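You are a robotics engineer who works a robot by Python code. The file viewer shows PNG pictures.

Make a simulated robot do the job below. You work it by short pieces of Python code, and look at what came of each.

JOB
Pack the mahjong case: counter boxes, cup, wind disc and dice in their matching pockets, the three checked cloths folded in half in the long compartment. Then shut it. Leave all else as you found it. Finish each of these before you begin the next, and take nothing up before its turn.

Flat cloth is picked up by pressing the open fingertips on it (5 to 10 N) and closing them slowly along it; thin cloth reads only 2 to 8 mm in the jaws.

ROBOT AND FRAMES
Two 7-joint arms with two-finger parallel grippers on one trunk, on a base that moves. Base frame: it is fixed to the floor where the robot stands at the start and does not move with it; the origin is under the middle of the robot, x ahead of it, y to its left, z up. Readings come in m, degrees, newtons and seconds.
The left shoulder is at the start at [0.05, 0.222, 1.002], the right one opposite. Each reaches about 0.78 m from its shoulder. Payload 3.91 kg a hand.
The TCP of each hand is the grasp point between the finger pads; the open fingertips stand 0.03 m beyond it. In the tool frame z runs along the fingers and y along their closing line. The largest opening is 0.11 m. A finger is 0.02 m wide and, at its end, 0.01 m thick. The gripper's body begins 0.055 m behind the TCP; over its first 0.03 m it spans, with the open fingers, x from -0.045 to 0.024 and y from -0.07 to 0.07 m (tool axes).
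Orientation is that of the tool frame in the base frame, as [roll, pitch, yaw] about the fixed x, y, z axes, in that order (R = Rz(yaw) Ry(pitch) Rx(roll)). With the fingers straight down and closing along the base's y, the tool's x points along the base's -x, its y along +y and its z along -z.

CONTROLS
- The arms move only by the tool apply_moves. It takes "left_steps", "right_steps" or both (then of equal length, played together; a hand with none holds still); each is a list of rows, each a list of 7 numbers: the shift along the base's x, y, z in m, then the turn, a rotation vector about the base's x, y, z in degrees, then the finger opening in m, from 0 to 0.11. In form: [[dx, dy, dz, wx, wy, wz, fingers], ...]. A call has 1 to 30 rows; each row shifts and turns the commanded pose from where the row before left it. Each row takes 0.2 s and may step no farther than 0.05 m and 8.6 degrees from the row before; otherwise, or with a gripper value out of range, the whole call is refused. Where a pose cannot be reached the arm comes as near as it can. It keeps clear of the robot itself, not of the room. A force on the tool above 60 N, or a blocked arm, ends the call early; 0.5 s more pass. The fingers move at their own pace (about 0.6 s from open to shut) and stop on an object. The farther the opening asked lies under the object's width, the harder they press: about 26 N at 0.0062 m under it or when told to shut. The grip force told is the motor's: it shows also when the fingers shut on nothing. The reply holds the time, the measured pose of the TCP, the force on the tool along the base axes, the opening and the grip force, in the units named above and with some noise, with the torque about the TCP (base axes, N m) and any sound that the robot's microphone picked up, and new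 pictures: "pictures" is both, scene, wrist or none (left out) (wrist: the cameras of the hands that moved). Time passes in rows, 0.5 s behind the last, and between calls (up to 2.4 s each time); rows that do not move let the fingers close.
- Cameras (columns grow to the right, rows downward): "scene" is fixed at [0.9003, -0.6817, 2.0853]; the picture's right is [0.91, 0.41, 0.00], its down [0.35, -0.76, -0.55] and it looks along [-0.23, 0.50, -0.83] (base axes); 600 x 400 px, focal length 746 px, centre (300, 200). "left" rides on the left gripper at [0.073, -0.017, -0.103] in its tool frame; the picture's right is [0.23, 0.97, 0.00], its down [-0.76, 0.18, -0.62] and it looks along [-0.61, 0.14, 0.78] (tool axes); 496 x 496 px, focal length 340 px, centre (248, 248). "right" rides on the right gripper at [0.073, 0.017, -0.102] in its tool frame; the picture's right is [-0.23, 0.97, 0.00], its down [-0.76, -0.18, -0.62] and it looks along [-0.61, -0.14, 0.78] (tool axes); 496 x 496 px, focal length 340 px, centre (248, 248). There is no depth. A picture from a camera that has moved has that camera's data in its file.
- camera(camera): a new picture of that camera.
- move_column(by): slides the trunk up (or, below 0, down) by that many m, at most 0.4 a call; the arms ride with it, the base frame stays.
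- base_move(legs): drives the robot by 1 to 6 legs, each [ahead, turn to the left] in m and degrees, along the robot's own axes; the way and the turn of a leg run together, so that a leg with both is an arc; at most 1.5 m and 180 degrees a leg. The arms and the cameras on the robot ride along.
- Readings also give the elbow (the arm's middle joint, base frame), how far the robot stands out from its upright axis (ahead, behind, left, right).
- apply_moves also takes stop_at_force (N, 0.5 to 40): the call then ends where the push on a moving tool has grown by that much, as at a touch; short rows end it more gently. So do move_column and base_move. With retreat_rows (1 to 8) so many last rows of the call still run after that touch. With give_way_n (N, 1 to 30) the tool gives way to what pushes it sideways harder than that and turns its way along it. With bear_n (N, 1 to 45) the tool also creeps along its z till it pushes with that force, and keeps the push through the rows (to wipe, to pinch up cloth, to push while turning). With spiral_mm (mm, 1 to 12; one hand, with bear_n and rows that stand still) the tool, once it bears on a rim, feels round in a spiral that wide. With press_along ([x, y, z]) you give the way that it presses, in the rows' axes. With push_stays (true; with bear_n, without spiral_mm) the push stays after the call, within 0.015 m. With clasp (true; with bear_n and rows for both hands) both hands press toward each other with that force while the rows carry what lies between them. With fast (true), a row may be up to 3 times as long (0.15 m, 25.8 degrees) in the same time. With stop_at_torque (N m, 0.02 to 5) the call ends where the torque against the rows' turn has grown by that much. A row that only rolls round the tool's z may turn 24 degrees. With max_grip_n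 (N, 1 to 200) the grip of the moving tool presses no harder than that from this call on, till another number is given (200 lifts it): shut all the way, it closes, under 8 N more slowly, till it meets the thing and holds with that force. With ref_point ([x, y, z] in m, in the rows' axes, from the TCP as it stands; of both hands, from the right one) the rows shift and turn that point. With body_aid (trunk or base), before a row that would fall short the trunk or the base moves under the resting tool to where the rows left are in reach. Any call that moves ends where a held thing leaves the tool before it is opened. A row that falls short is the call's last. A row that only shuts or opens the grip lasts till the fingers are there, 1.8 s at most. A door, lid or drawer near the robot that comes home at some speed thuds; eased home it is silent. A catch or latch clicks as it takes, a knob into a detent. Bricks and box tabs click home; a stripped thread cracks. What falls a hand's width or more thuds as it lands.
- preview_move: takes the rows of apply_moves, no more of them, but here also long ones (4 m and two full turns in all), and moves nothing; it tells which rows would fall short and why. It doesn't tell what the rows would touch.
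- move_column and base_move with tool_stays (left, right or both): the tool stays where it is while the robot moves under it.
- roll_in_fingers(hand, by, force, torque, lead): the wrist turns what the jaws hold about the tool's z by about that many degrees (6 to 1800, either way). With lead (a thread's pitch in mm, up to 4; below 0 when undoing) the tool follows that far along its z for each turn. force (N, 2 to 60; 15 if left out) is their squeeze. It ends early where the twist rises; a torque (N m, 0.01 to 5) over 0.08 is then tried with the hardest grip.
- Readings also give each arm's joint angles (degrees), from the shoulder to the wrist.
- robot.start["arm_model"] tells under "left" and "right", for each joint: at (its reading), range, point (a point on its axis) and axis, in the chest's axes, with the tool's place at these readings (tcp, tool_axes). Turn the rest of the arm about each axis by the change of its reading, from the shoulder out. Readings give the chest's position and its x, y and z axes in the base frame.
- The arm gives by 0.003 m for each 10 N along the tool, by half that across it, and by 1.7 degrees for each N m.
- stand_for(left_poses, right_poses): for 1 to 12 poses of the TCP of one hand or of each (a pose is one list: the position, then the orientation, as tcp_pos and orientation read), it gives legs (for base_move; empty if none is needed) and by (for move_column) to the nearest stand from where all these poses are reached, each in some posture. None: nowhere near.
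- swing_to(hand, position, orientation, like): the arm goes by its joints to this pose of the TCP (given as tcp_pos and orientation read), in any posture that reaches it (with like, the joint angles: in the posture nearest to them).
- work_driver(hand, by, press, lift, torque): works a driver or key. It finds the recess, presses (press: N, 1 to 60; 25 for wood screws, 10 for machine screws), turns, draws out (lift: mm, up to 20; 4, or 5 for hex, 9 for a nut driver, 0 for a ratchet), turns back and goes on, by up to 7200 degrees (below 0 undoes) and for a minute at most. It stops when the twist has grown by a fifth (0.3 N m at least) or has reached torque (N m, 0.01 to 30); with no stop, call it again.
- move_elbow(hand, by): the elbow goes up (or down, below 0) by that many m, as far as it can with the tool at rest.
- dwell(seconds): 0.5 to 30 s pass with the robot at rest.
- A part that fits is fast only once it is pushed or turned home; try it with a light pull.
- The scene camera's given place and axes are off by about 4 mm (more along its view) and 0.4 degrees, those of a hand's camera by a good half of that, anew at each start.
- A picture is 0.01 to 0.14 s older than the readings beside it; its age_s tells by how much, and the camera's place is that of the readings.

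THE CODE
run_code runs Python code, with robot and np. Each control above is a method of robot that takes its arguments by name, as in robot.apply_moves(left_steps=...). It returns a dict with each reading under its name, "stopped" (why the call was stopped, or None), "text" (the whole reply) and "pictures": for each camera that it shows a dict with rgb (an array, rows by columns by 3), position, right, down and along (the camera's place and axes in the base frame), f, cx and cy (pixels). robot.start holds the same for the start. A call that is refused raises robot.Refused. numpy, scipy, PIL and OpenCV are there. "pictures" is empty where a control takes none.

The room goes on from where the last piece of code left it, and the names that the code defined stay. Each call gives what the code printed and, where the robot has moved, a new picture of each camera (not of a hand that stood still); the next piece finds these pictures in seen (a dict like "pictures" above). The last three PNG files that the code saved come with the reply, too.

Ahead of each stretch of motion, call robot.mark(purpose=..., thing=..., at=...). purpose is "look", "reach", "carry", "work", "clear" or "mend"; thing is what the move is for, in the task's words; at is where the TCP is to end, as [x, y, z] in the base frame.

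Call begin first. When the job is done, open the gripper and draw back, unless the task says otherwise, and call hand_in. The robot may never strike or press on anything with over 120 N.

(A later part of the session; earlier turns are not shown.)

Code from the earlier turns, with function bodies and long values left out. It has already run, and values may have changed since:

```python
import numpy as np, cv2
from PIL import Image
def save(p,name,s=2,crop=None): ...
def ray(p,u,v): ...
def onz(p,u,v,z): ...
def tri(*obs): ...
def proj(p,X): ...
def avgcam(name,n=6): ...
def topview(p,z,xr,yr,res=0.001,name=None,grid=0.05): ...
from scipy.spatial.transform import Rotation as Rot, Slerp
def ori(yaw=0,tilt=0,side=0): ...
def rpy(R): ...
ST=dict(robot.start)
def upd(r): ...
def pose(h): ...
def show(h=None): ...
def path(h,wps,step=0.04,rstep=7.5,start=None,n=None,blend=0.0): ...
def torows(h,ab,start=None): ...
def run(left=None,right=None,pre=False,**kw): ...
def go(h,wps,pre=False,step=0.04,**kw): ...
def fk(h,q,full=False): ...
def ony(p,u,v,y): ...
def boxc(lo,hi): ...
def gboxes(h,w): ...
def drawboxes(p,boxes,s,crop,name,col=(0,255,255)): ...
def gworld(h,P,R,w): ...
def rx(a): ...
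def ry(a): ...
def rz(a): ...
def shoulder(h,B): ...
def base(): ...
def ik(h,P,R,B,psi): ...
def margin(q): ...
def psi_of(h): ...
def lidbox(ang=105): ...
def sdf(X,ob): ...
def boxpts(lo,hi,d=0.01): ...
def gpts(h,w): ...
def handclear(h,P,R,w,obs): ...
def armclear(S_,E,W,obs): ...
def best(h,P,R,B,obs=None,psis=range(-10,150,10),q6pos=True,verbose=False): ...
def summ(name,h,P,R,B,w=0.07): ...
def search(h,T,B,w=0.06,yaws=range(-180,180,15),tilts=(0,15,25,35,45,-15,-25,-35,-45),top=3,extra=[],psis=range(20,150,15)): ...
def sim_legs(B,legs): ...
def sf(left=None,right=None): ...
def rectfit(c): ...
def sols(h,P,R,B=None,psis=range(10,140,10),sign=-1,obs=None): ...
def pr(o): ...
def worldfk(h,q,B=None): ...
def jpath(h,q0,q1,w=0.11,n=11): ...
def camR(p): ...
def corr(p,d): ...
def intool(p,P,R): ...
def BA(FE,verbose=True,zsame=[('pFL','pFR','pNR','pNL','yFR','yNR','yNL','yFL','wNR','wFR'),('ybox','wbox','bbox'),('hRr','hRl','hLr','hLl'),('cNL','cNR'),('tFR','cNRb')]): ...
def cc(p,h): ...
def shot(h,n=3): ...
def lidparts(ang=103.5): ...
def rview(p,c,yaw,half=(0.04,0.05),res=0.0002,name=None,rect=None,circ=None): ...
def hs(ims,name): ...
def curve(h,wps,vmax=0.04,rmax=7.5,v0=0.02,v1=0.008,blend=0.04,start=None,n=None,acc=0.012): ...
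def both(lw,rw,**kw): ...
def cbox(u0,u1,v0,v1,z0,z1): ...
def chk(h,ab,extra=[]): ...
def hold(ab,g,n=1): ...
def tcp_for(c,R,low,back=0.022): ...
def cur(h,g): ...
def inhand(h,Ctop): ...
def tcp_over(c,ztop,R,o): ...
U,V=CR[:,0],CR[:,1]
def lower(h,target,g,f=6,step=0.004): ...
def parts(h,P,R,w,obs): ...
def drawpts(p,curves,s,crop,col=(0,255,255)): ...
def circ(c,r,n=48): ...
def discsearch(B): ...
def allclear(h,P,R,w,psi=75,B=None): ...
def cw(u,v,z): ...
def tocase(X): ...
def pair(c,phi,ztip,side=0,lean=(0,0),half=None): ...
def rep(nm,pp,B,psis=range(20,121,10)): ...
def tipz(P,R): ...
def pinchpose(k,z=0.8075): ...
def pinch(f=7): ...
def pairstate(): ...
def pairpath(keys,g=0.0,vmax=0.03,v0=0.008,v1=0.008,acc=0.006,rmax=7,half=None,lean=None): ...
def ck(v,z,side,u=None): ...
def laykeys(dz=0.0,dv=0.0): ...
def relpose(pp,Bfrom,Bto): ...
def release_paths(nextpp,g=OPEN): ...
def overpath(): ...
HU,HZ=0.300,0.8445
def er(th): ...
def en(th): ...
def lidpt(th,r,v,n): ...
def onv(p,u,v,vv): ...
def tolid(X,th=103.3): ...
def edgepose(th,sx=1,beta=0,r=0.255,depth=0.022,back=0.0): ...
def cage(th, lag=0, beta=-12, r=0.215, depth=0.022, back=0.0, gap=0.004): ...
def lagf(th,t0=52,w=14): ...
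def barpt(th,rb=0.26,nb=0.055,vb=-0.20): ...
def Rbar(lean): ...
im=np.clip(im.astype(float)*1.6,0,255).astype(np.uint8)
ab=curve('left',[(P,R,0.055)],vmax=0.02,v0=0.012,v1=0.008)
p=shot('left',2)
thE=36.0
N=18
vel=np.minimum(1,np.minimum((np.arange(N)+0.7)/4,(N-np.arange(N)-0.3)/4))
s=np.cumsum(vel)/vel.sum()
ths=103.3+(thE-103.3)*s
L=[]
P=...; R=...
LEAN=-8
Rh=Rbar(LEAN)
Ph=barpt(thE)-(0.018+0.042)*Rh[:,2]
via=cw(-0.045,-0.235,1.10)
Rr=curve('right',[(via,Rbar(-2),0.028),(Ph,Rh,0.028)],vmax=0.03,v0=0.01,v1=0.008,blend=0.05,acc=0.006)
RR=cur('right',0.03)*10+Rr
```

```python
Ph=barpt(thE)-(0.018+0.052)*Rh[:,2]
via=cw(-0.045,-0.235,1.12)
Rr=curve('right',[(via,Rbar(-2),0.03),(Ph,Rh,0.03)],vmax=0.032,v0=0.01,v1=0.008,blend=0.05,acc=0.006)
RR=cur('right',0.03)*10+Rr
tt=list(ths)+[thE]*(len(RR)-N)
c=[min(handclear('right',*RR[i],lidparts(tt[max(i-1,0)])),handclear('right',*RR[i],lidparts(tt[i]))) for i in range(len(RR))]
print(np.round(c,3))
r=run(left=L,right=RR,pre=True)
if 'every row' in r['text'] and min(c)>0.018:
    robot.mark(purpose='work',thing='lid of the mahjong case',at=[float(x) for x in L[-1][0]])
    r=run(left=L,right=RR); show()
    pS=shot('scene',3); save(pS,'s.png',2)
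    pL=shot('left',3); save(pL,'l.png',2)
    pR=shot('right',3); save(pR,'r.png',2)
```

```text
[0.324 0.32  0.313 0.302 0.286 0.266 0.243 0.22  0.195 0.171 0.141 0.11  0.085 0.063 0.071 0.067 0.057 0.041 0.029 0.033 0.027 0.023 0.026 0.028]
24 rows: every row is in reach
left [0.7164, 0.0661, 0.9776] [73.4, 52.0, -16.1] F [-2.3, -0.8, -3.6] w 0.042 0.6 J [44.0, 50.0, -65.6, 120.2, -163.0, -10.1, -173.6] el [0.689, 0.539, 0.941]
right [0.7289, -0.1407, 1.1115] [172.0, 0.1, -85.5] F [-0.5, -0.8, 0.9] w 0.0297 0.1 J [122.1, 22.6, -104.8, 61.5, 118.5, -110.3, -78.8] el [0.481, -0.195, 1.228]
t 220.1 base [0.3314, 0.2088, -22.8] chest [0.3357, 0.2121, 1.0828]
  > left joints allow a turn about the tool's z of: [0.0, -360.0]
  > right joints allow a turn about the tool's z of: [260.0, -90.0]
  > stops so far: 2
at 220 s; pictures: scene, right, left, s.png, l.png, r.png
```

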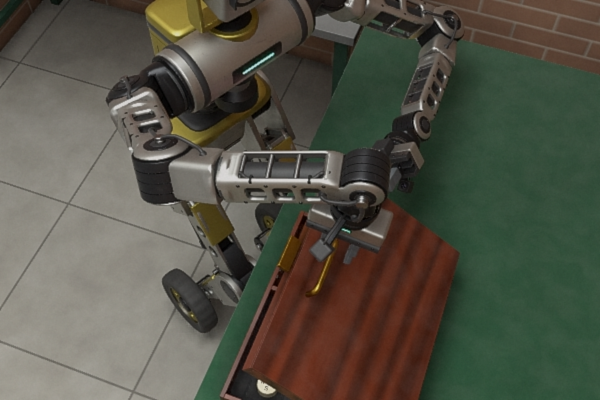

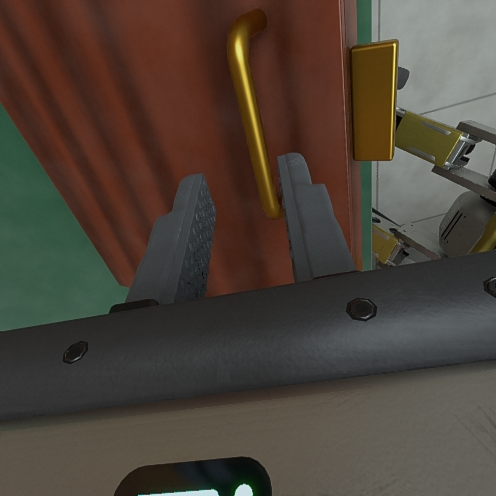

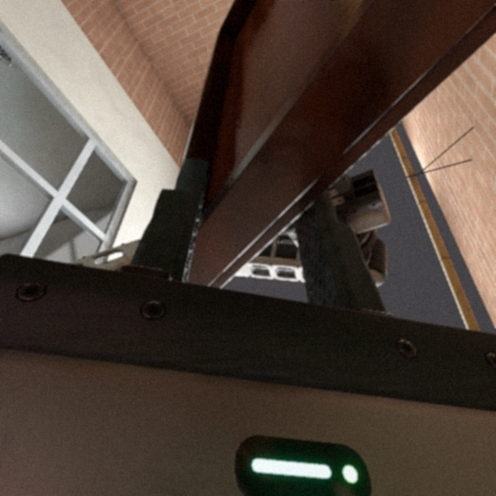

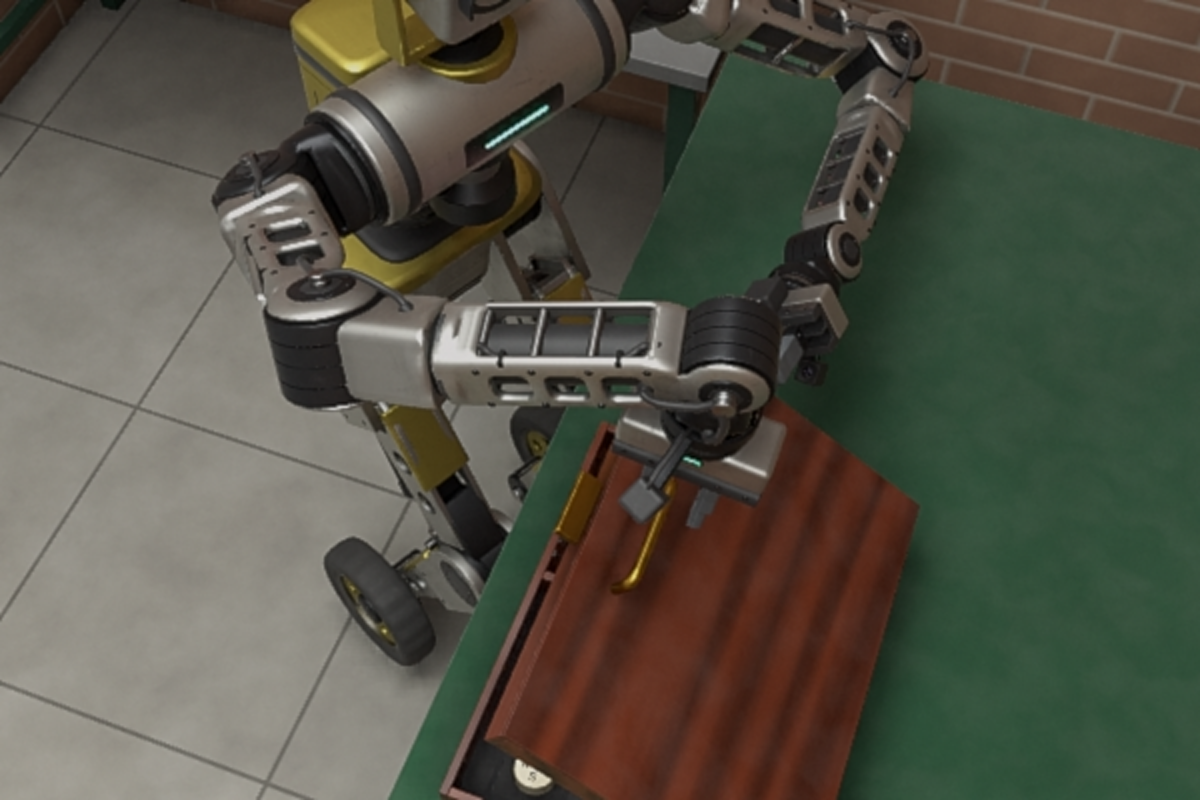

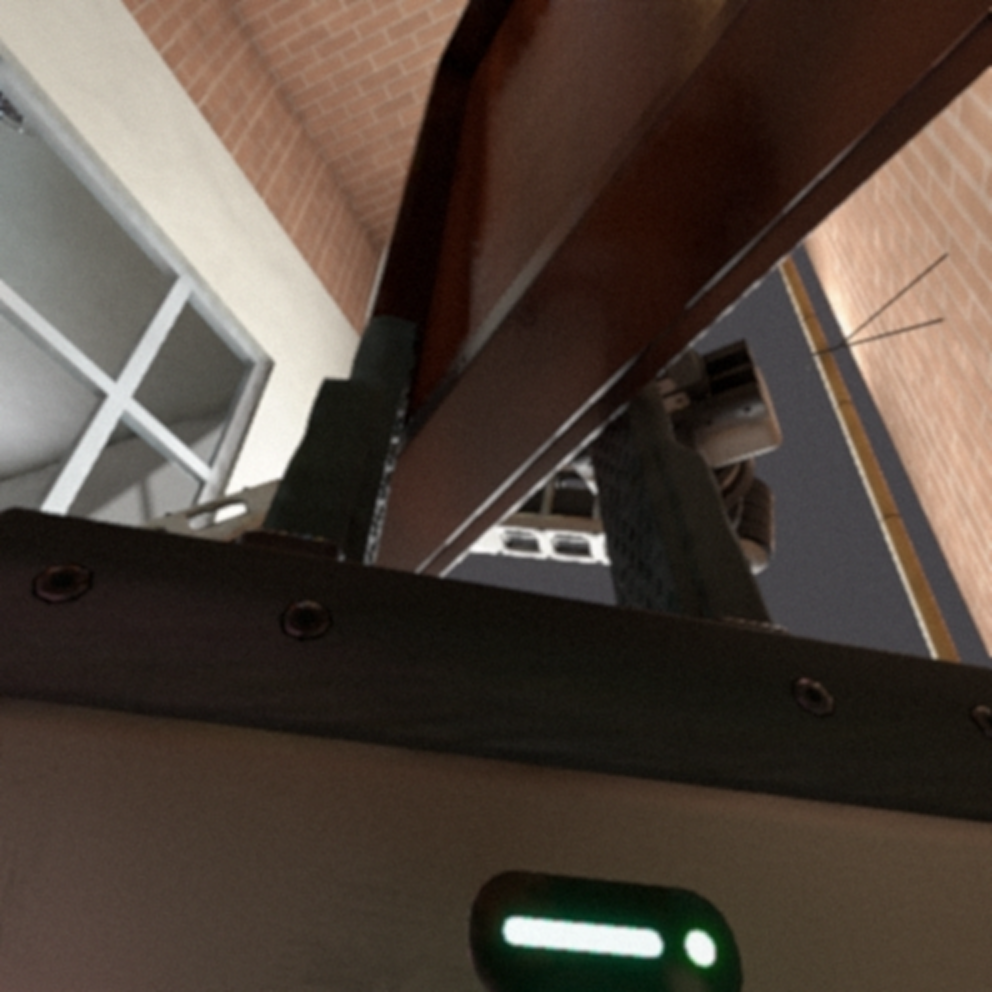

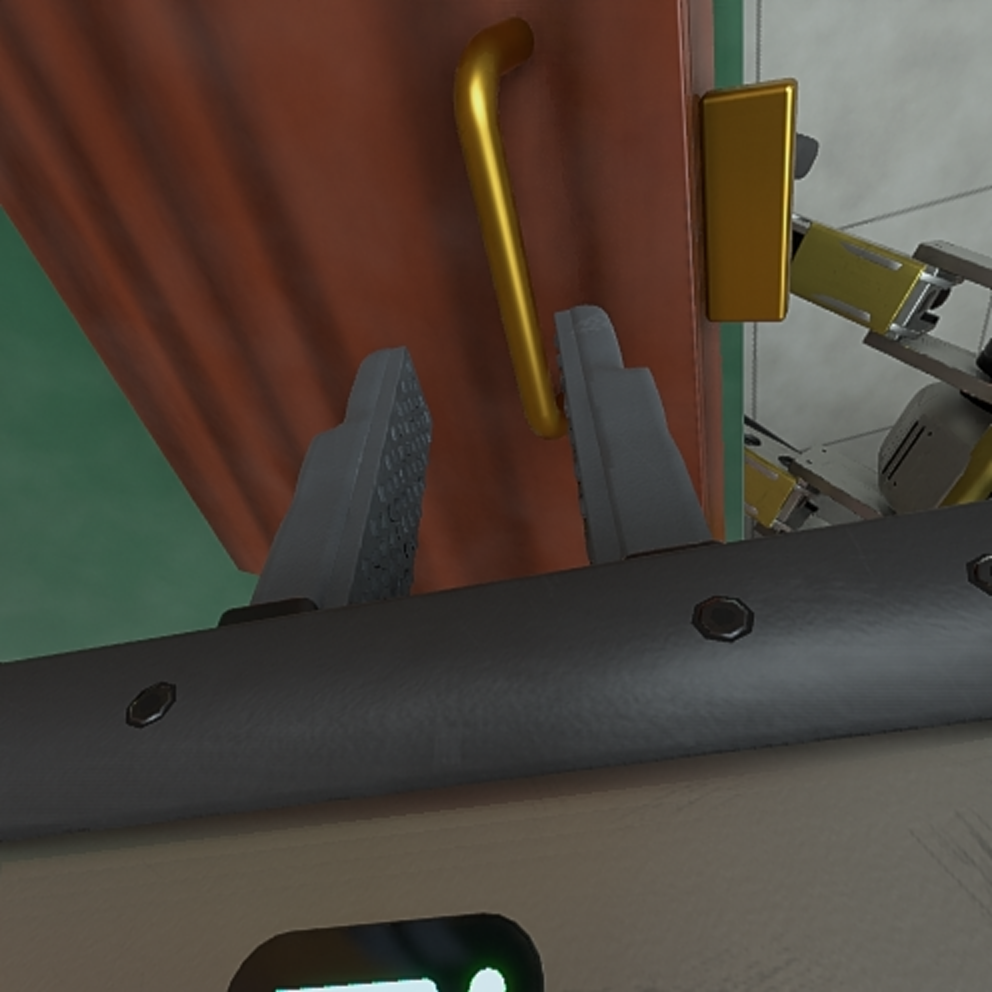

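```python
def bow(th,rb,nb,hl,vc=-0.2):
    return [lidpt(th,rb,v,nb) for v in np.linspace(vc-hl,vc+hl,7)]+[lidpt(th,rb,vc+s*hl,0.026) for s in (-1,1)]
def lidol(th): return [lidpt(th,0.30,v,0.026) for v in np.linspace(-0.4,0,21)]+[lidpt(th,r_,v,0.026) for v in (0,-0.4) for r_ in np.linspace(0,0.3,11)]
X,e=tri((pR,480/2,72/2),(pS,630/2,586/2)); print('corner',X,e,tolid(X,35.7))
X2,e=tri((pR,512/2,42/2),(pS,617/2,587/2)); print('foot',X2,e,tolid(X2,35.7))
X3,e=tri((pR,796/2,80/2),(pS,555/2,533/2)); print('tab',X3,e,tolid(X3,35.7))
Image.fromarray(drawpts(pR,[bow(35.7,0.26,0.055,0.05),lidol(35.7)],4,np.array([180,0,430,250]))).save('r.png')
Image.fromarray(drawpts(pS,[bow(35.7,0.26,0.055,0.05),lidol(35.7)],5,np.array([220,200,470,400]))).save('s.png')
Image.fromarray(drawpts(pL,[[lidpt(35.7,r_,0,n_) for r_ in np.arange(0.1,0.3,0.01) for n_ in (-0.002,0.026)]],2,np.array([0,0,496,496]))).save('l.png')
```

```text
corner [ 0.7116 -0.1876  1.0204] [0.0009, 0.0009] [ 0.2559 -0.2455  0.0327]
foot [ 0.7025 -0.1922  1.0191] [0.0011, 0.0011] [ 0.2627 -0.2494  0.0262]
tab [ 0.6391 -0.1751  1.0333] [0.0008, 0.0008] [ 0.3214 -0.2275  0.0016]
at 220 s; pictures: r.png, s.png, l.png
```

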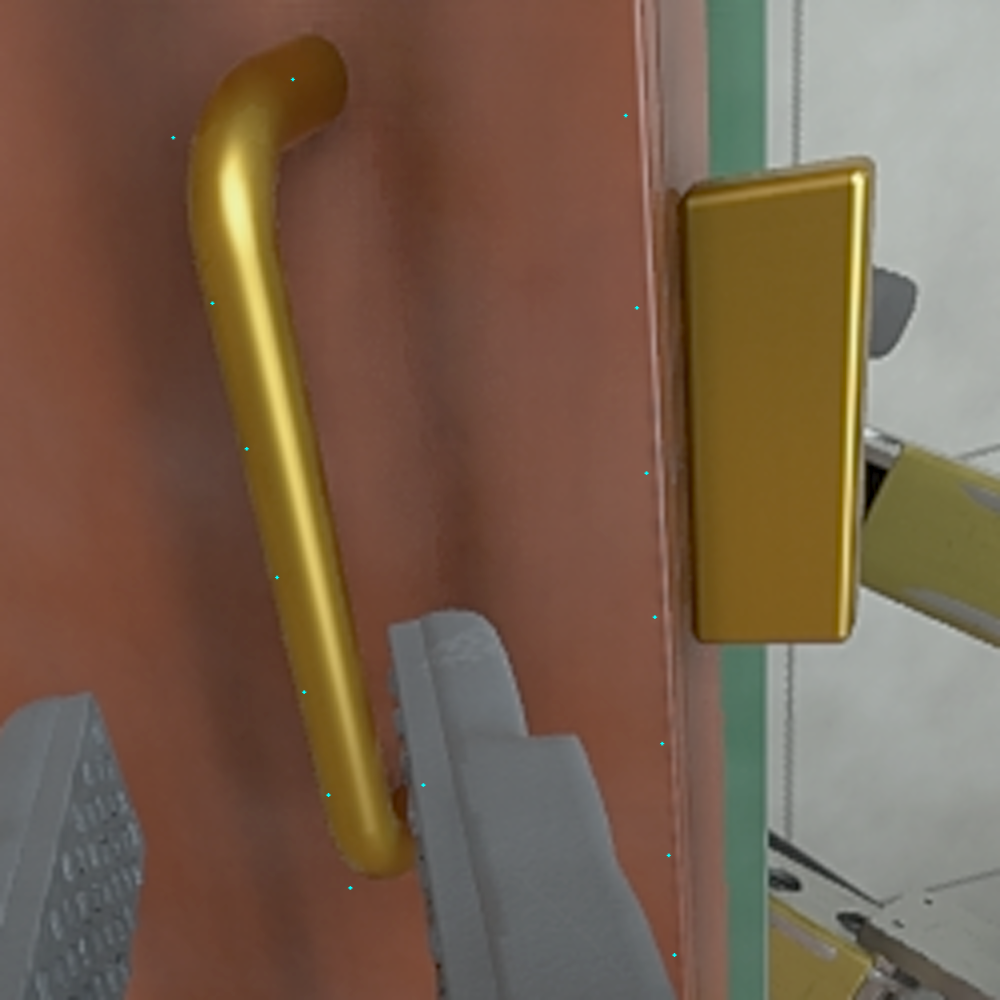

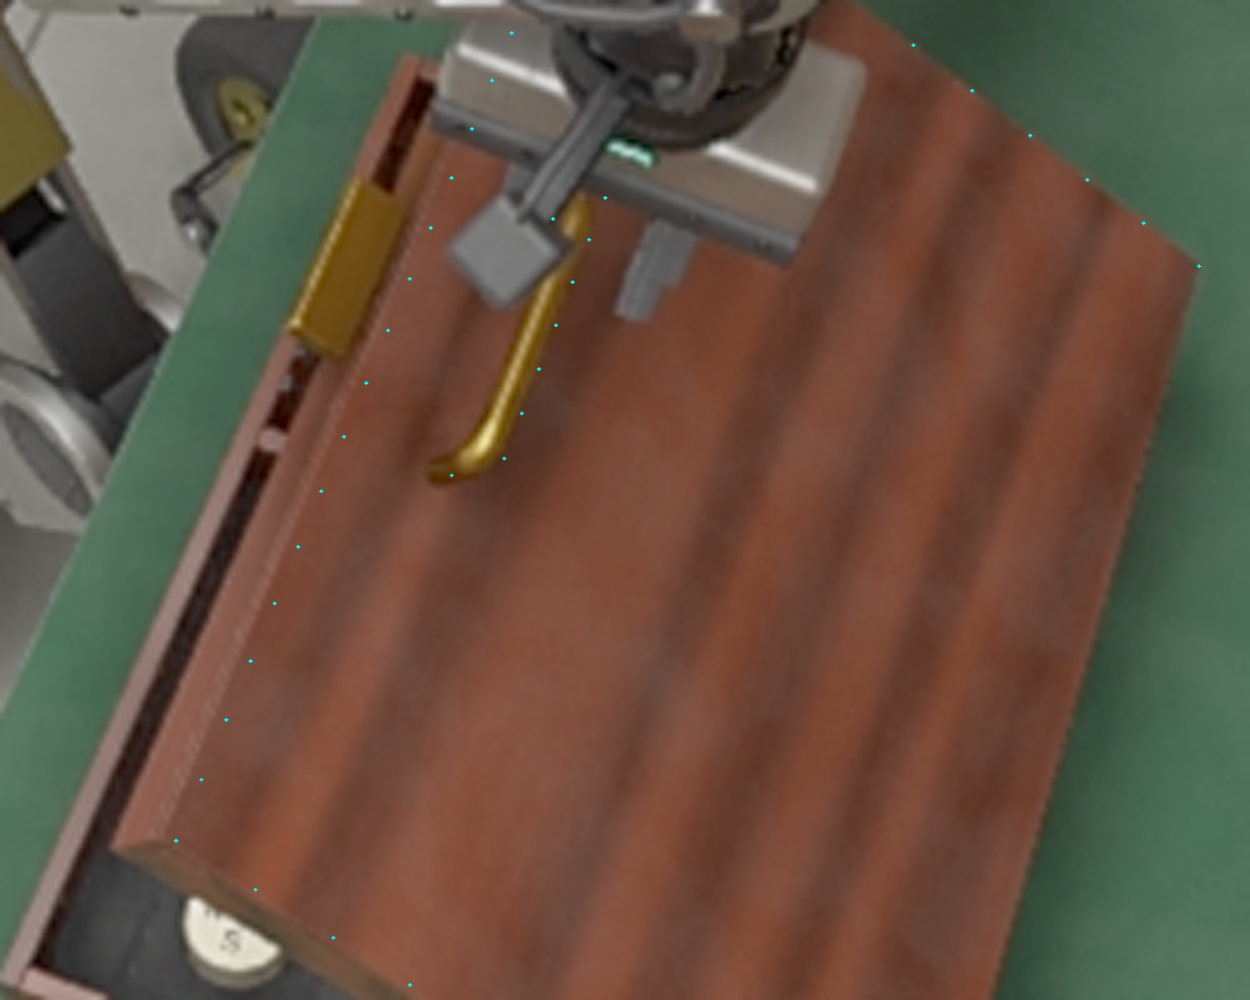

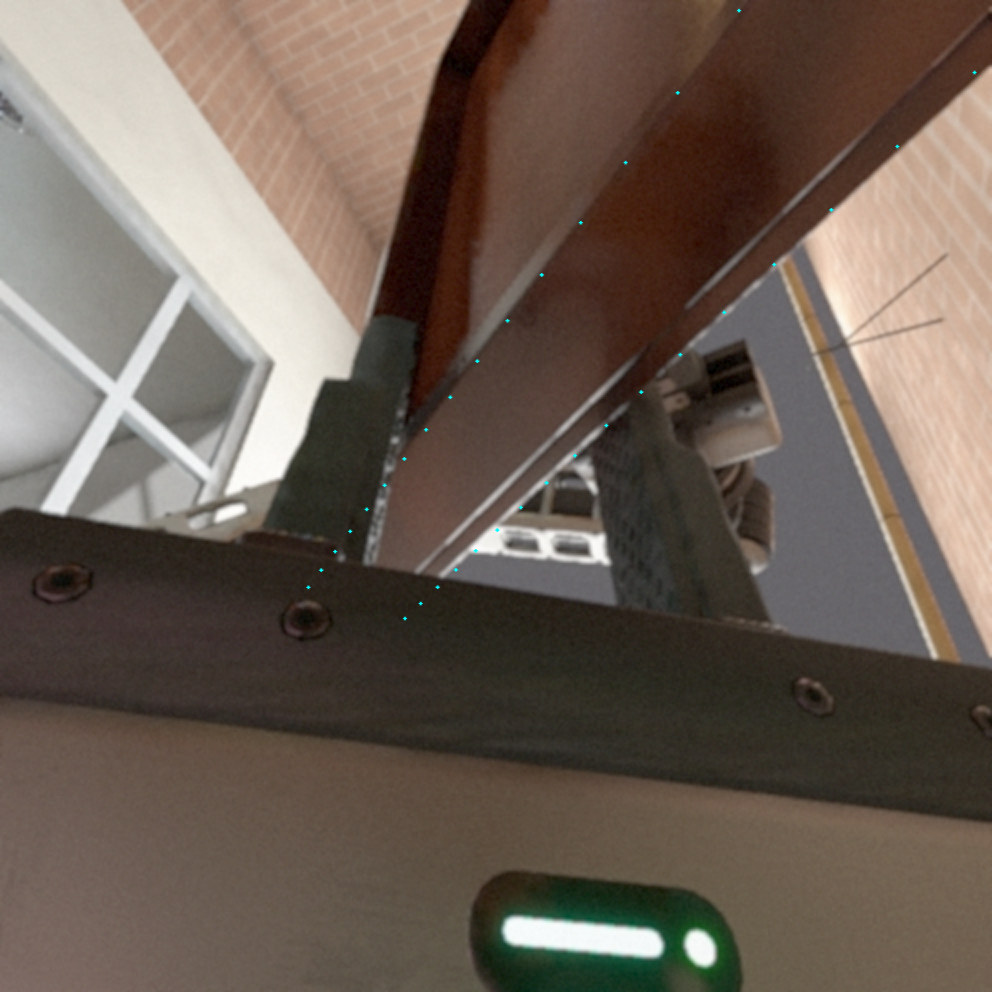

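```python
from scipy.optimize import least_squares
obs=[(pR,35.6,241.5,65),(pR,35.6,255,130),(pR,35.6,270.5,202.5),(pS,35.6,319.4,284),(pS,35.6,327,264),(pS,35.6,334,245),(pS,103.3,1049/2,585/2),(pS,103.3,1034/2,658/2)]
def res(x):
    o=[]
    for p,th,u_,v_ in obs:
        O,d=ray(p,u_,v_); nn=np.cross(d,V); nn/=np.linalg.norm(nn); o.append((lidpt(th,x[0],-0.2,x[1])-O)@nn)
    return np.array(o)
f=least_squares(res,[0.26,0.055]); print(f.x,np.round(res(f.x),4))
RB,NB=f.x
Xb=barpt(35.6,RB,NB); P,R=pose('right'); print(np.round(Xb,4),'in tool',np.round(R.T@(Xb-P),4))
print('bar dia',(345-270)/4/340*np.linalg.norm(Xb-pR['position'])*0.95)
lidbox=lambda th:(lidpt(th,0.151,-0.2,0.012),np.stack([er(th),V,en(th)],1),np.array([0.151,0.2,0.014]))
for lean in (-12,-8,-4):
  for past in (0.008,0.010,0.012):
    Rg=Rbar(lean); Pg=Xb-(0.03-past)*Rg[:,2]
    print(lean,past,[round(handclear('right',Pg,Rg,w,[lidbox(35.6)]),4) for w in (0.03,0.022,0.008)])
```

```text
[0.2646 0.0524] [-0.0008 -0.0011 -0.0013  0.0006  0.001   0.0016  0.0004 -0.0002]
[ 0.7122 -0.142   1.0412] in tool [0.0001 0.0068 0.072 ]
bar dia 0.009683678573320776
-12 0.008 [np.float64(0.0082), np.float64(0.0098), np.float64(0.0127)]
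-12 0.01 [np.float64(0.0064), np.float64(0.008), np.float64(0.0108)]
-12 0.012 [np.float64(0.0046), np.float64(0.0062), np.float64(0.009)]
-8 0.008 [np.float64(0.0068), np.float64(0.0086), np.float64(0.0119)]
-8 0.01 [np.float64(0.005), np.float64(0.0069), np.float64(0.0101)]
-8 0.012 [np.float64(0.0032), np.float64(0.0051), np.float64(0.0083)]
-4 0.008 [np.float64(0.0054), np.float64(0.0075), np.float64(0.0112)]
-4 0.01 [np.float64(0.0037), np.float64(0.0058), np.float64(0.0095)]
-4 0.012 [np.float64(0.002), np.float64(0.0041), np.float64(0.0078)]
at 220 s; pictures: none, as the robot has not moved
```

```python
Rg=Rbar(-8); Pg=Xb-(0.03-0.011)*Rg[:,2]
ab=curve('right',[(Pg-0.03*Rg[:,2],Rg,0.024),(Pg,Rg,0.024)],vmax=0.016,v0=0.01,v1=0.005,blend=0.01,acc=0.005)
print(len(ab),[round(float(handclear('right',P,R,g,[lidbox(35.6)])),3) for P,R,g in ab])
r=run(right=ab,pre=True)
if 'every row' in r['text']:
    robot.mark(purpose='reach',thing='handle of the lid',at=[float(x) for x in Pg])
    r=run(right=ab+hold(ab,0.0,1),max_grip_n=15); show()
    pR=shot('right',2); save(pR,'r.png',2)
```

```text
5 [0.045, 0.032, 0.02, 0.011, 0.006]
5 rows: every row is in reach
left [0.7164, 0.0663, 0.9776] [73.5, 52.0, -16.1] F [-2.4, -0.6, -3.6] w 0.042 1.0 J [43.9, 49.9, -65.6, 120.1, -163.1, -10.2, -173.6] el [0.688, 0.539, 0.941]
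right [0.7152, -0.1422, 1.0596] [171.9, -0.1, -85.8] F [-0.6, -0.2, 1.3] w 0.0099 14.2 J [119.2, 28.5, -106.4, 73.7, 117.0, -103.6, -73.9] el [0.467, -0.22, 1.211]
t 222.4 base [0.3314, 0.2088, -22.8] chest [0.3356, 0.2121, 1.0835]
  > right joints allow a turn about the tool's z of: [260.0, -100.0]
  > stops so far: 2
at 222 s; pictures: scene, right, r.png
```

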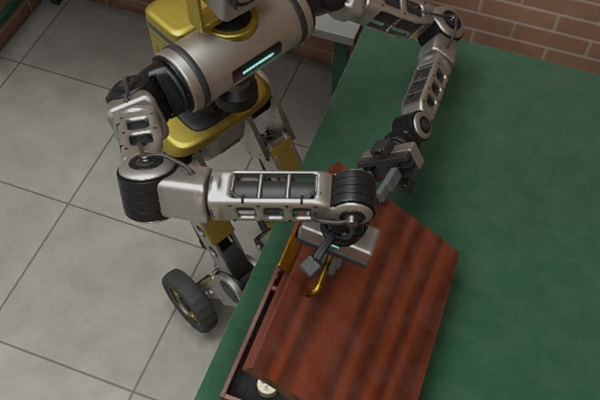

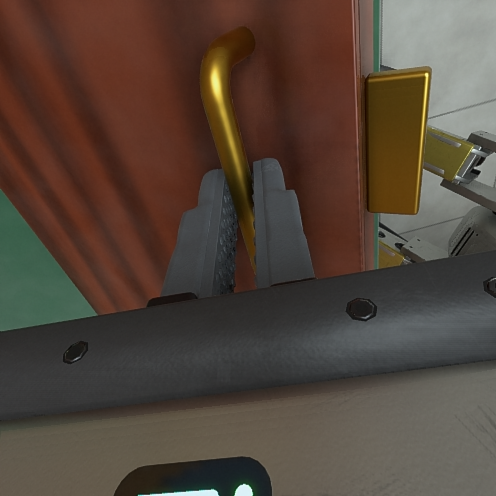

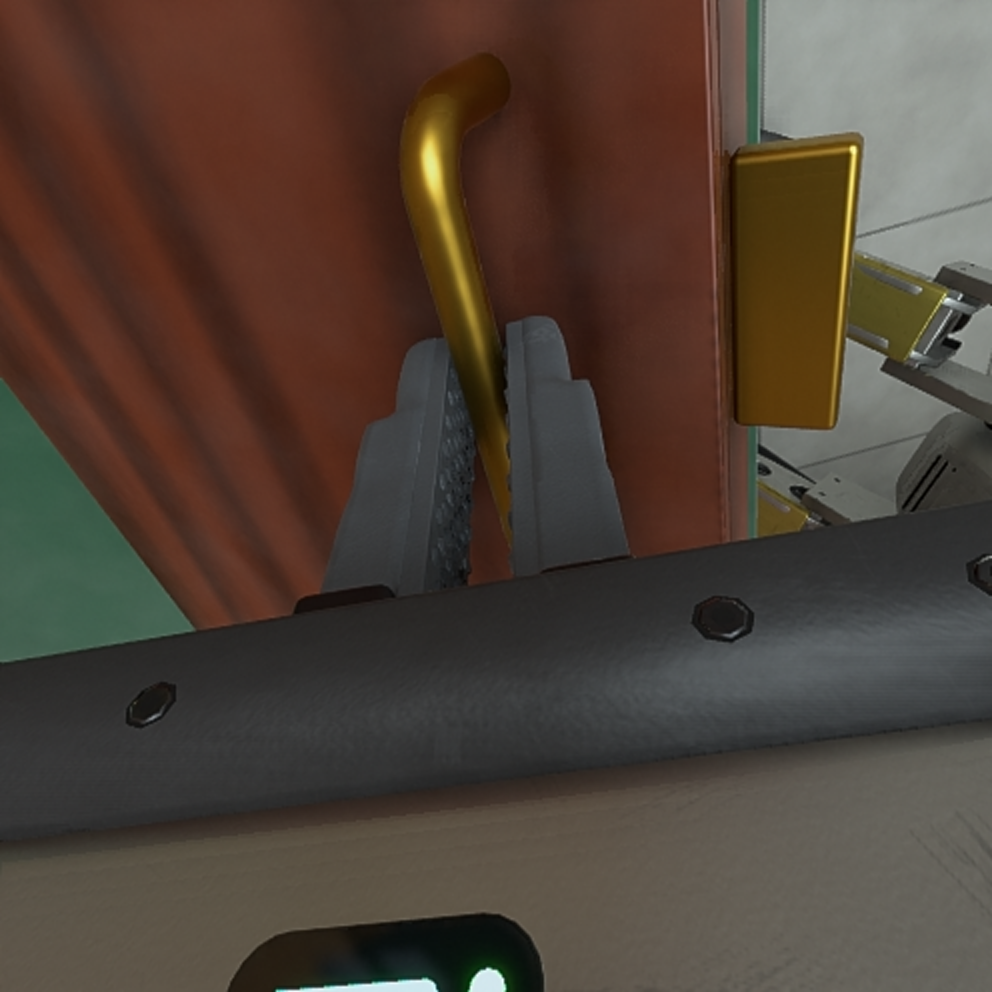

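```python
PL,RL_=pose('left')
Rrest=Rot.from_rotvec(V*np.radians(0)).as_matrix()@cage(36,32,-12)[1]
Prest=PL+0.11*V+np.array([0,0,0.03])
LW=curve('left',[(PL+0.05*V,cage(36,20,-12)[1],0.06),(Prest,Rrest,0.06)],vmax=0.025,v0=0.012,v1=0.008,blend=0.02)
LW=[(PL+0.003*V,RL_,0.06)]+LW
print(len(LW),[round(float(handclear('left',P,R,g,[lidbox(35.6)])),3) for P,R,g in LW])
def rpose(th):
    lean=-8+(35.6-th)/35.6*28; R=Rbar(lean); return barpt(th,RB,NB)-0.019*R[:,2],R,0.0
N=11; vel=np.minimum(1,np.minimum((np.arange(N)+0.8)/3,(N-np.arange(N)-0.2)/4)); s=np.cumsum(vel)/vel.sum()
ths2=35.6+(2.5-35.6)*s; print(np.round(ths2,1))
RW=[rpose(t) for t in ths2]
r=run(left=LW,pre=True); r2=run(right=RW+[rpose(0),rpose(-1)],pre=True)
print(np.round(rpose(35.6)[0]-pose('right')[0],4),np.round(rpose(0)[0],4))
```

```text
7 [0.009, 0.009, 0.02, 0.037, 0.056, 0.075, 0.086]
[34.5 32.1 28.2 24.2 20.1 16.  11.9  8.   5.2  3.3  2.5]
7 rows: every row is in reach
13 rows: every row is in reach
[-0.0004  0.0004  0.0004] [ 0.6259 -0.1485  0.9147]
at 222 s; pictures: scene
```

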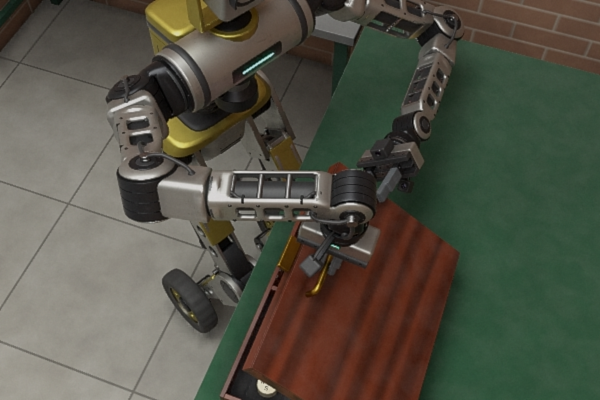

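```python
robot.mark(purpose='clear',thing='lid of the mahjong case',at=[float(x) for x in Prest])
r=run(left=LW); show()
if not r['stopped'] and ST['right_grip_width']>0.007:
    robot.mark(purpose='work',thing='lid of the mahjong case',at=[float(x) for x in RW[-1][0]])
    r=run(right=RW); show('right')
pS=shot('scene',3); save(pS,'s.png',2); pR=shot('right',2); save(pR,'r.png',2)
```

```text
left [0.7082, 0.1767, 1.0079] [63.0, 65.4, -24.8] F [-1.1, -0.5, -2.1] w 0.06 0.0 J [31.1, 75.7, -53.6, 133.8, -148.4, -21.3, -167.2] el [0.63, 0.638, 1.013]
right [0.7147, -0.1423, 1.0592] [171.9, 0.0, -85.9] F [-1.1, 0.3, 1.1] w 0.0099 14.2 J [119.2, 28.7, -106.3, 73.9, 117.1, -103.5, -73.8] el [0.467, -0.2209, 1.211]
t 224.3 base [0.3314, 0.2088, -22.8] chest [0.3357, 0.2121, 1.0835]
  > left joints allow a turn about the tool's z of: [10.0, -360.0]
  > stops so far: 2
right [0.6297, -0.148, 0.9261] [-162.1, -0.1, -85.8] F [1.3, 0.2, 0.5] w 0.0099 13.5 J [114.7, 62.7, -113.3, 124.1, 88.5, -67.9, -55.9] el [0.327, -0.303, 1.139]
t 226.8 base [0.3315, 0.2088, -22.8] chest [0.3359, 0.2121, 1.0828]
  > right joints allow a turn about the tool's z of: [220.0, -110.0]
  > stops so far: 2
at 227 s; pictures: scene, right, left, s.png, r.png
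```

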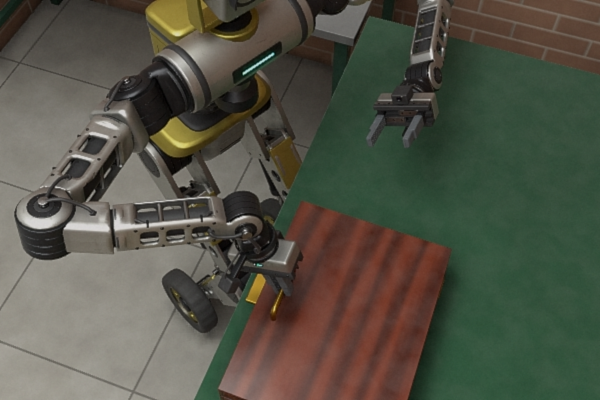

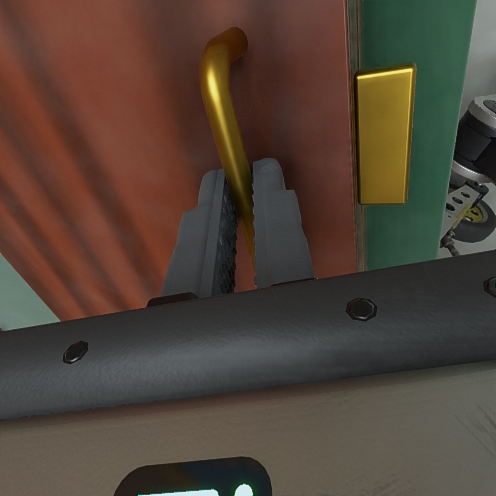

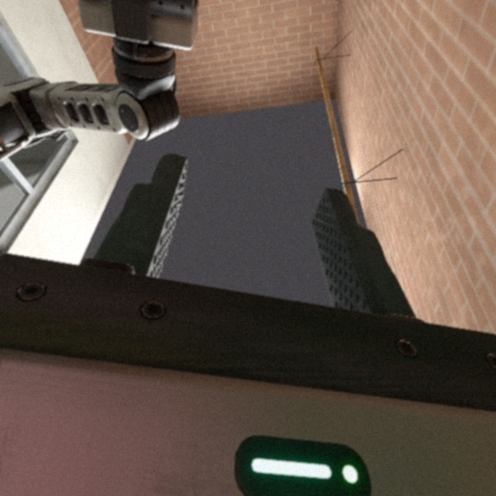

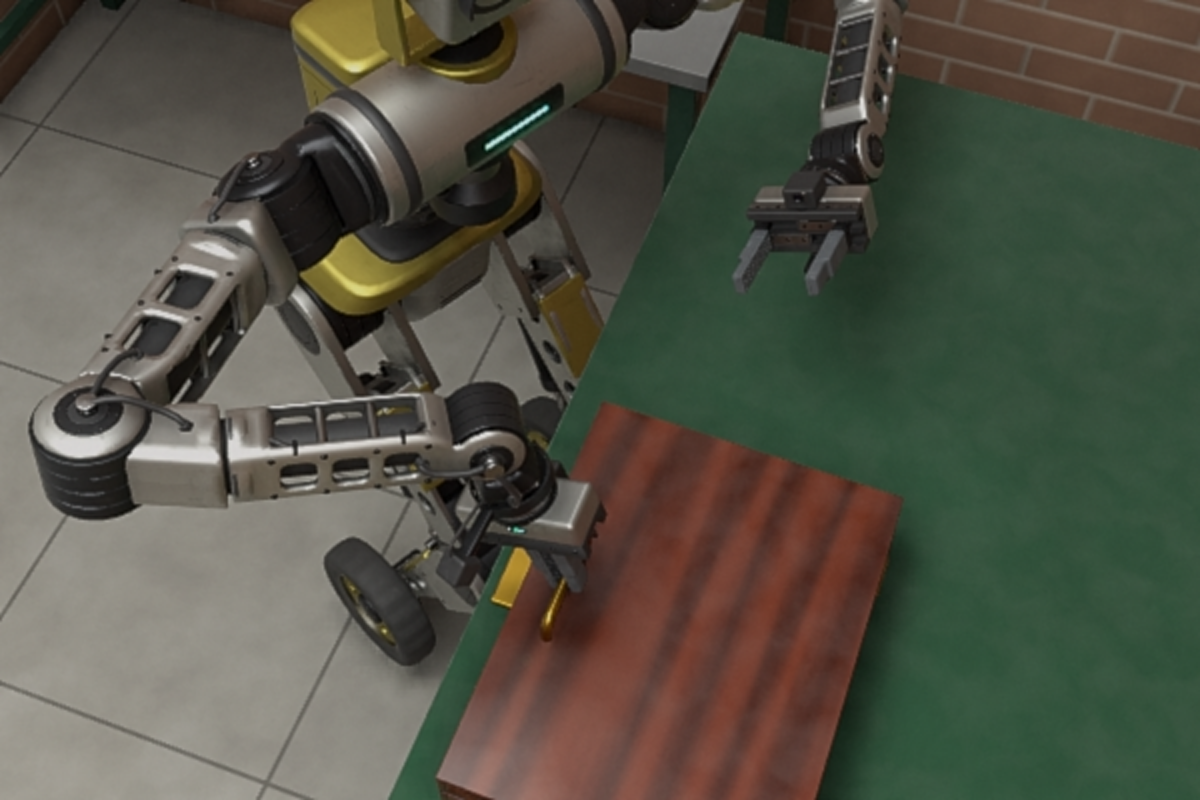

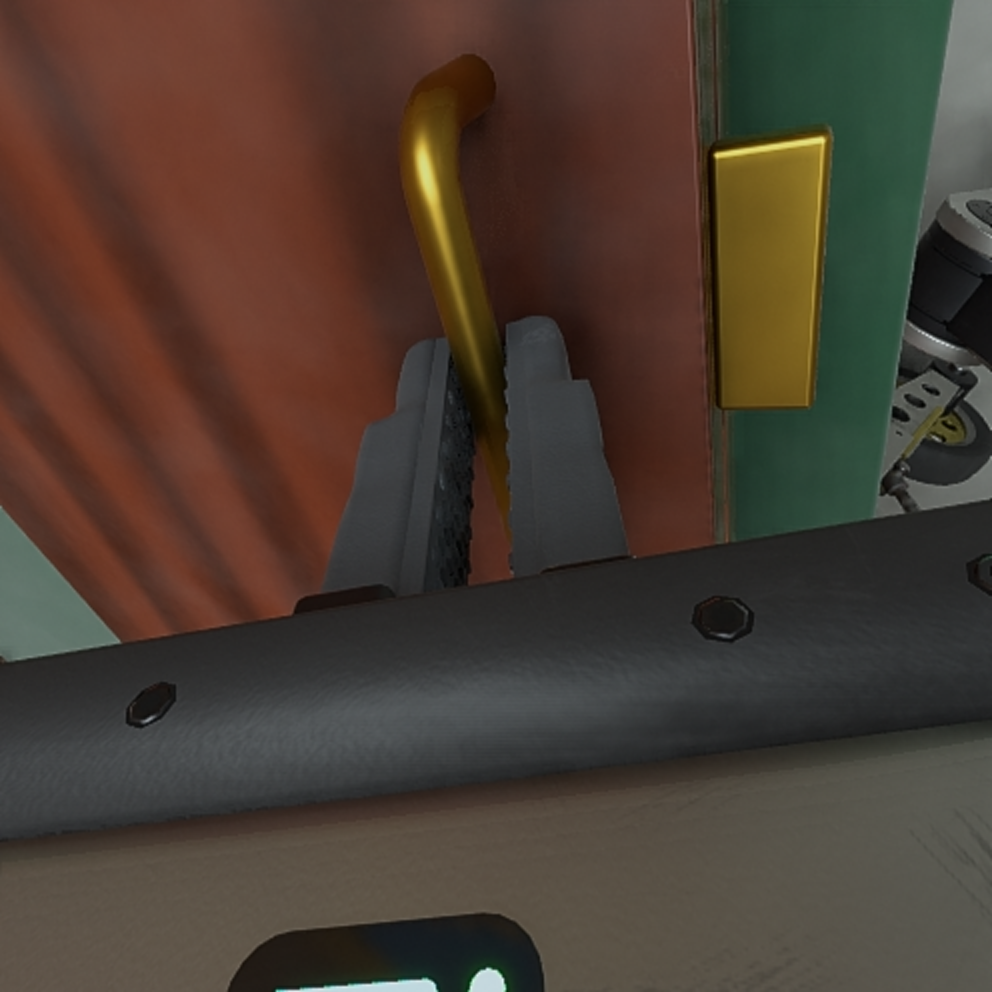

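```python
ab=[rpose(t) for t in (1.7,1.0,0.4,-0.1,-0.6,-1.1)]
robot.mark(purpose='work',thing='lid of the mahjong case',at=[float(x) for x in rpose(0)[0]])
r=run(right=ab,stop_at_force=7); show('right')
P,R=pose('right'); Xbar=P+0.019*R[:,2]; D=Xbar-cw(HU,-0.2,HZ)
print('lid angle from hand',np.degrees(np.arctan2(D[2],-D@U)-np.arctan2(NB,RB)))
pS=shot('scene',4); save(pS,'s.png',5,(200,300,440,400)); pR=shot('right',3); save(pR,'r.png',2)
```

```text
STOPPED stopped in row 5 (right hand): the force on the tool changed by as much as was asked; the commanded pose now lies on the row's line, as far along as the tool got
right [0.6278, -0.1483, 0.9207] [-159.8, 0.1, -85.9] F [1.7, 0.6, 2.0] w 0.0099 14.2 J [113.6, 64.7, -113.4, 125.9, 85.5, -65.7, -55.1] el [0.319, -0.305, 1.133]
t 228.3 base [0.3314, 0.2088, -22.8] chest [0.3358, 0.2123, 1.0827]
  > right joints allow a turn about the tool's z of: [220.0, -110.0]
  > stops so far: 2
  > stopped in row 5 (right hand): the force on the tool changed by as much as was asked; the commanded pose now lies on the row's line, as far along as the tool got
lid angle from hand 1.3291031447519555
at 228 s; pictures: scene, right, s.png, r.png
```

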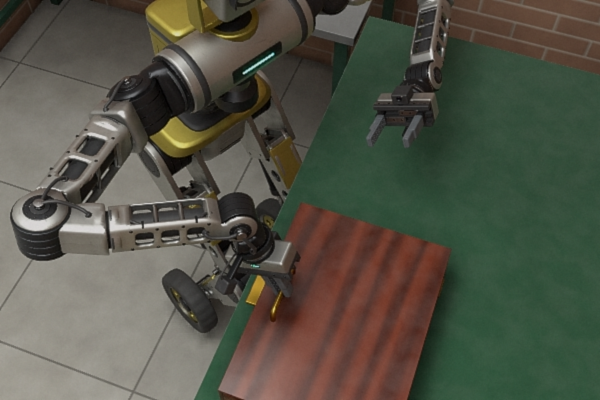

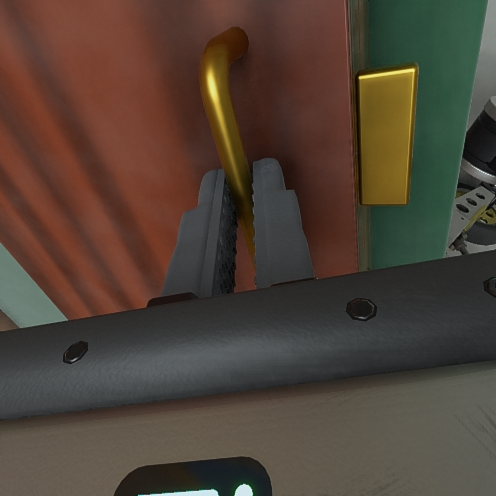

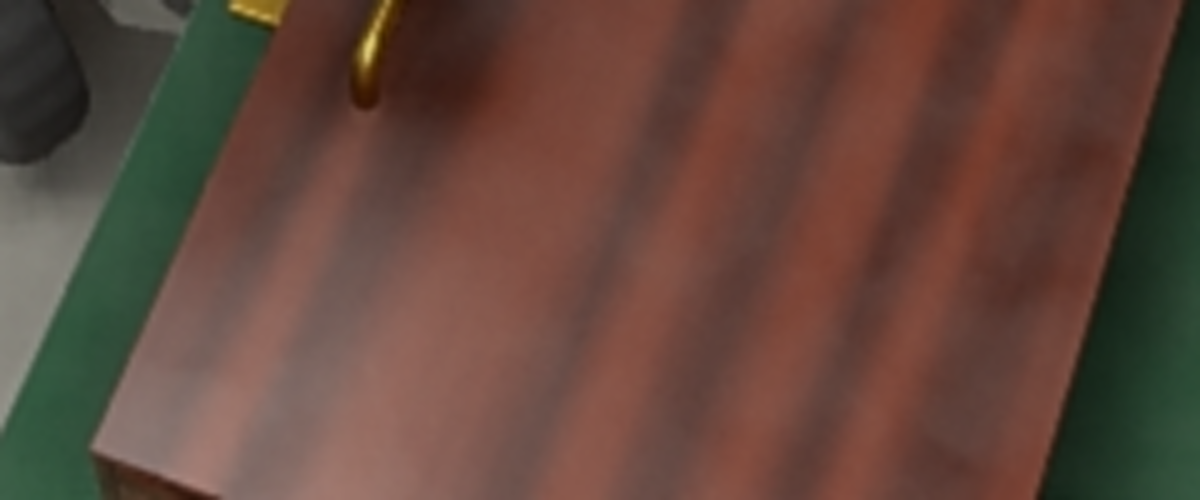

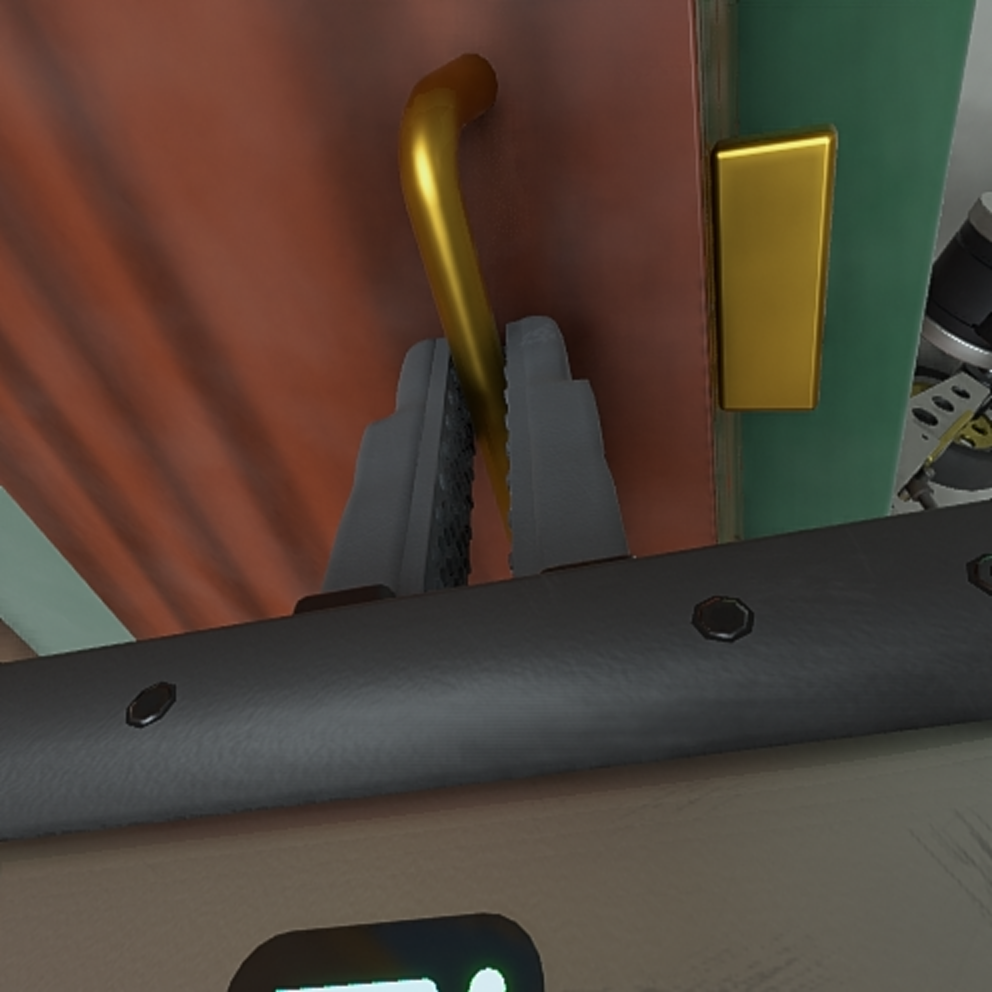

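```python
from scipy.ndimage import map_coordinates
def edge_on_v(p,zguess,us,v=0.0,half=0.02):
    im=np.asarray(p['rgb']).astype(float); f=im[...,0]-im[...,1]
    out=[]
    for u_ in us:
        zs=np.linspace(zguess-half,zguess+half,161)
        uv=np.array([proj(p,cw(u_,v,z)) for z in zs])
        g=map_coordinates(f,[uv[:,1]-0.5,uv[:,0]-0.5],order=1)
        hi=np.median(g[:40]); lo=np.median(g[-40:]); mid=(hi+lo)/2
        k=np.where(g>mid)[0].max()
        out.append(zs[k]+(g[k]-mid)/(g[k]-g[min(k+1,160)]+1e-9)*(zs[1]-zs[0]))
    return np.array(out)
print(np.round(cw(0,0,0),4),np.round(cw(0,0,0.84),4))
pS=shot('scene',8)
us=np.linspace(0.015,0.28,28)
z1=edge_on_v(pS,0.873,us); k1=np.polyfit(us,z1,1); print('lid top',np.round(z1,4),np.degrees(-k1[0]),np.polyval(k1,[0,0.3]))
p0=dict(pS); p0['rgb']=robot.start['pictures']['scene']['rgb']
z0=edge_on_v(p0,0.8413,us,half=0.015); k0=np.polyfit(us,z0,1); print('rim',np.round(z0,4),np.degrees(-k0[0]),np.polyval(k0,[0,0.3]))
im=np.asarray(pS['rgb']).astype(float)[370:400,205:260]; im=np.clip((im/255)**0.6*255*1.2,0,255)
im0=np.asarray(p0['rgb']).astype(float)[370:400,205:260]; im0=np.clip((im0/255)**0.6*255*1.2,0,255)
save(np.vstack([im,im0]),'s.png',16)
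pR=shot('right',6)
im=np.asarray(pR['rgb']).astype(float); im=np.clip((im/255)**0.6*255*1.2,0,255)
save(np.hstack([im[0:90,330:400],im[190:280,330:400]]),'r.png',9)
print('cam in case',tolid(pR['position'],0))
```

```text
[0.582  0.0487 0.    ] [0.582  0.0487 0.84  ]
lid top [0.8745 0.8743 0.8736 0.8733 0.8734 0.8738 0.874  0.8734 0.873  0.8733 0.8731 0.8733 0.8732 0.873  0.8727 0.8728 0.8728 0.8731 0.8728 0.8722 0.8727 0.8729
 0.8728 0.8729 0.8723 0.8721 0.8726 0.8723] 0.36398199463564296 [0.874  0.8721]
rim [0.8442 0.843  0.843  0.8438 0.8437 0.844  0.8436 0.8427 0.8426 0.8431 0.8434 0.8435 0.8428 0.8424 0.8428 0.8434 0.843  0.8421 0.8423 0.8426 0.8427 0.843
 0.8431 0.8425 0.8422 0.8427 0.8429 0.842 ] 0.27058736250225873 [0.8437 0.8423]
cam in case [ 0.3194 -0.2664  0.1647]
at 228 s; pictures: s.png, r.png
```

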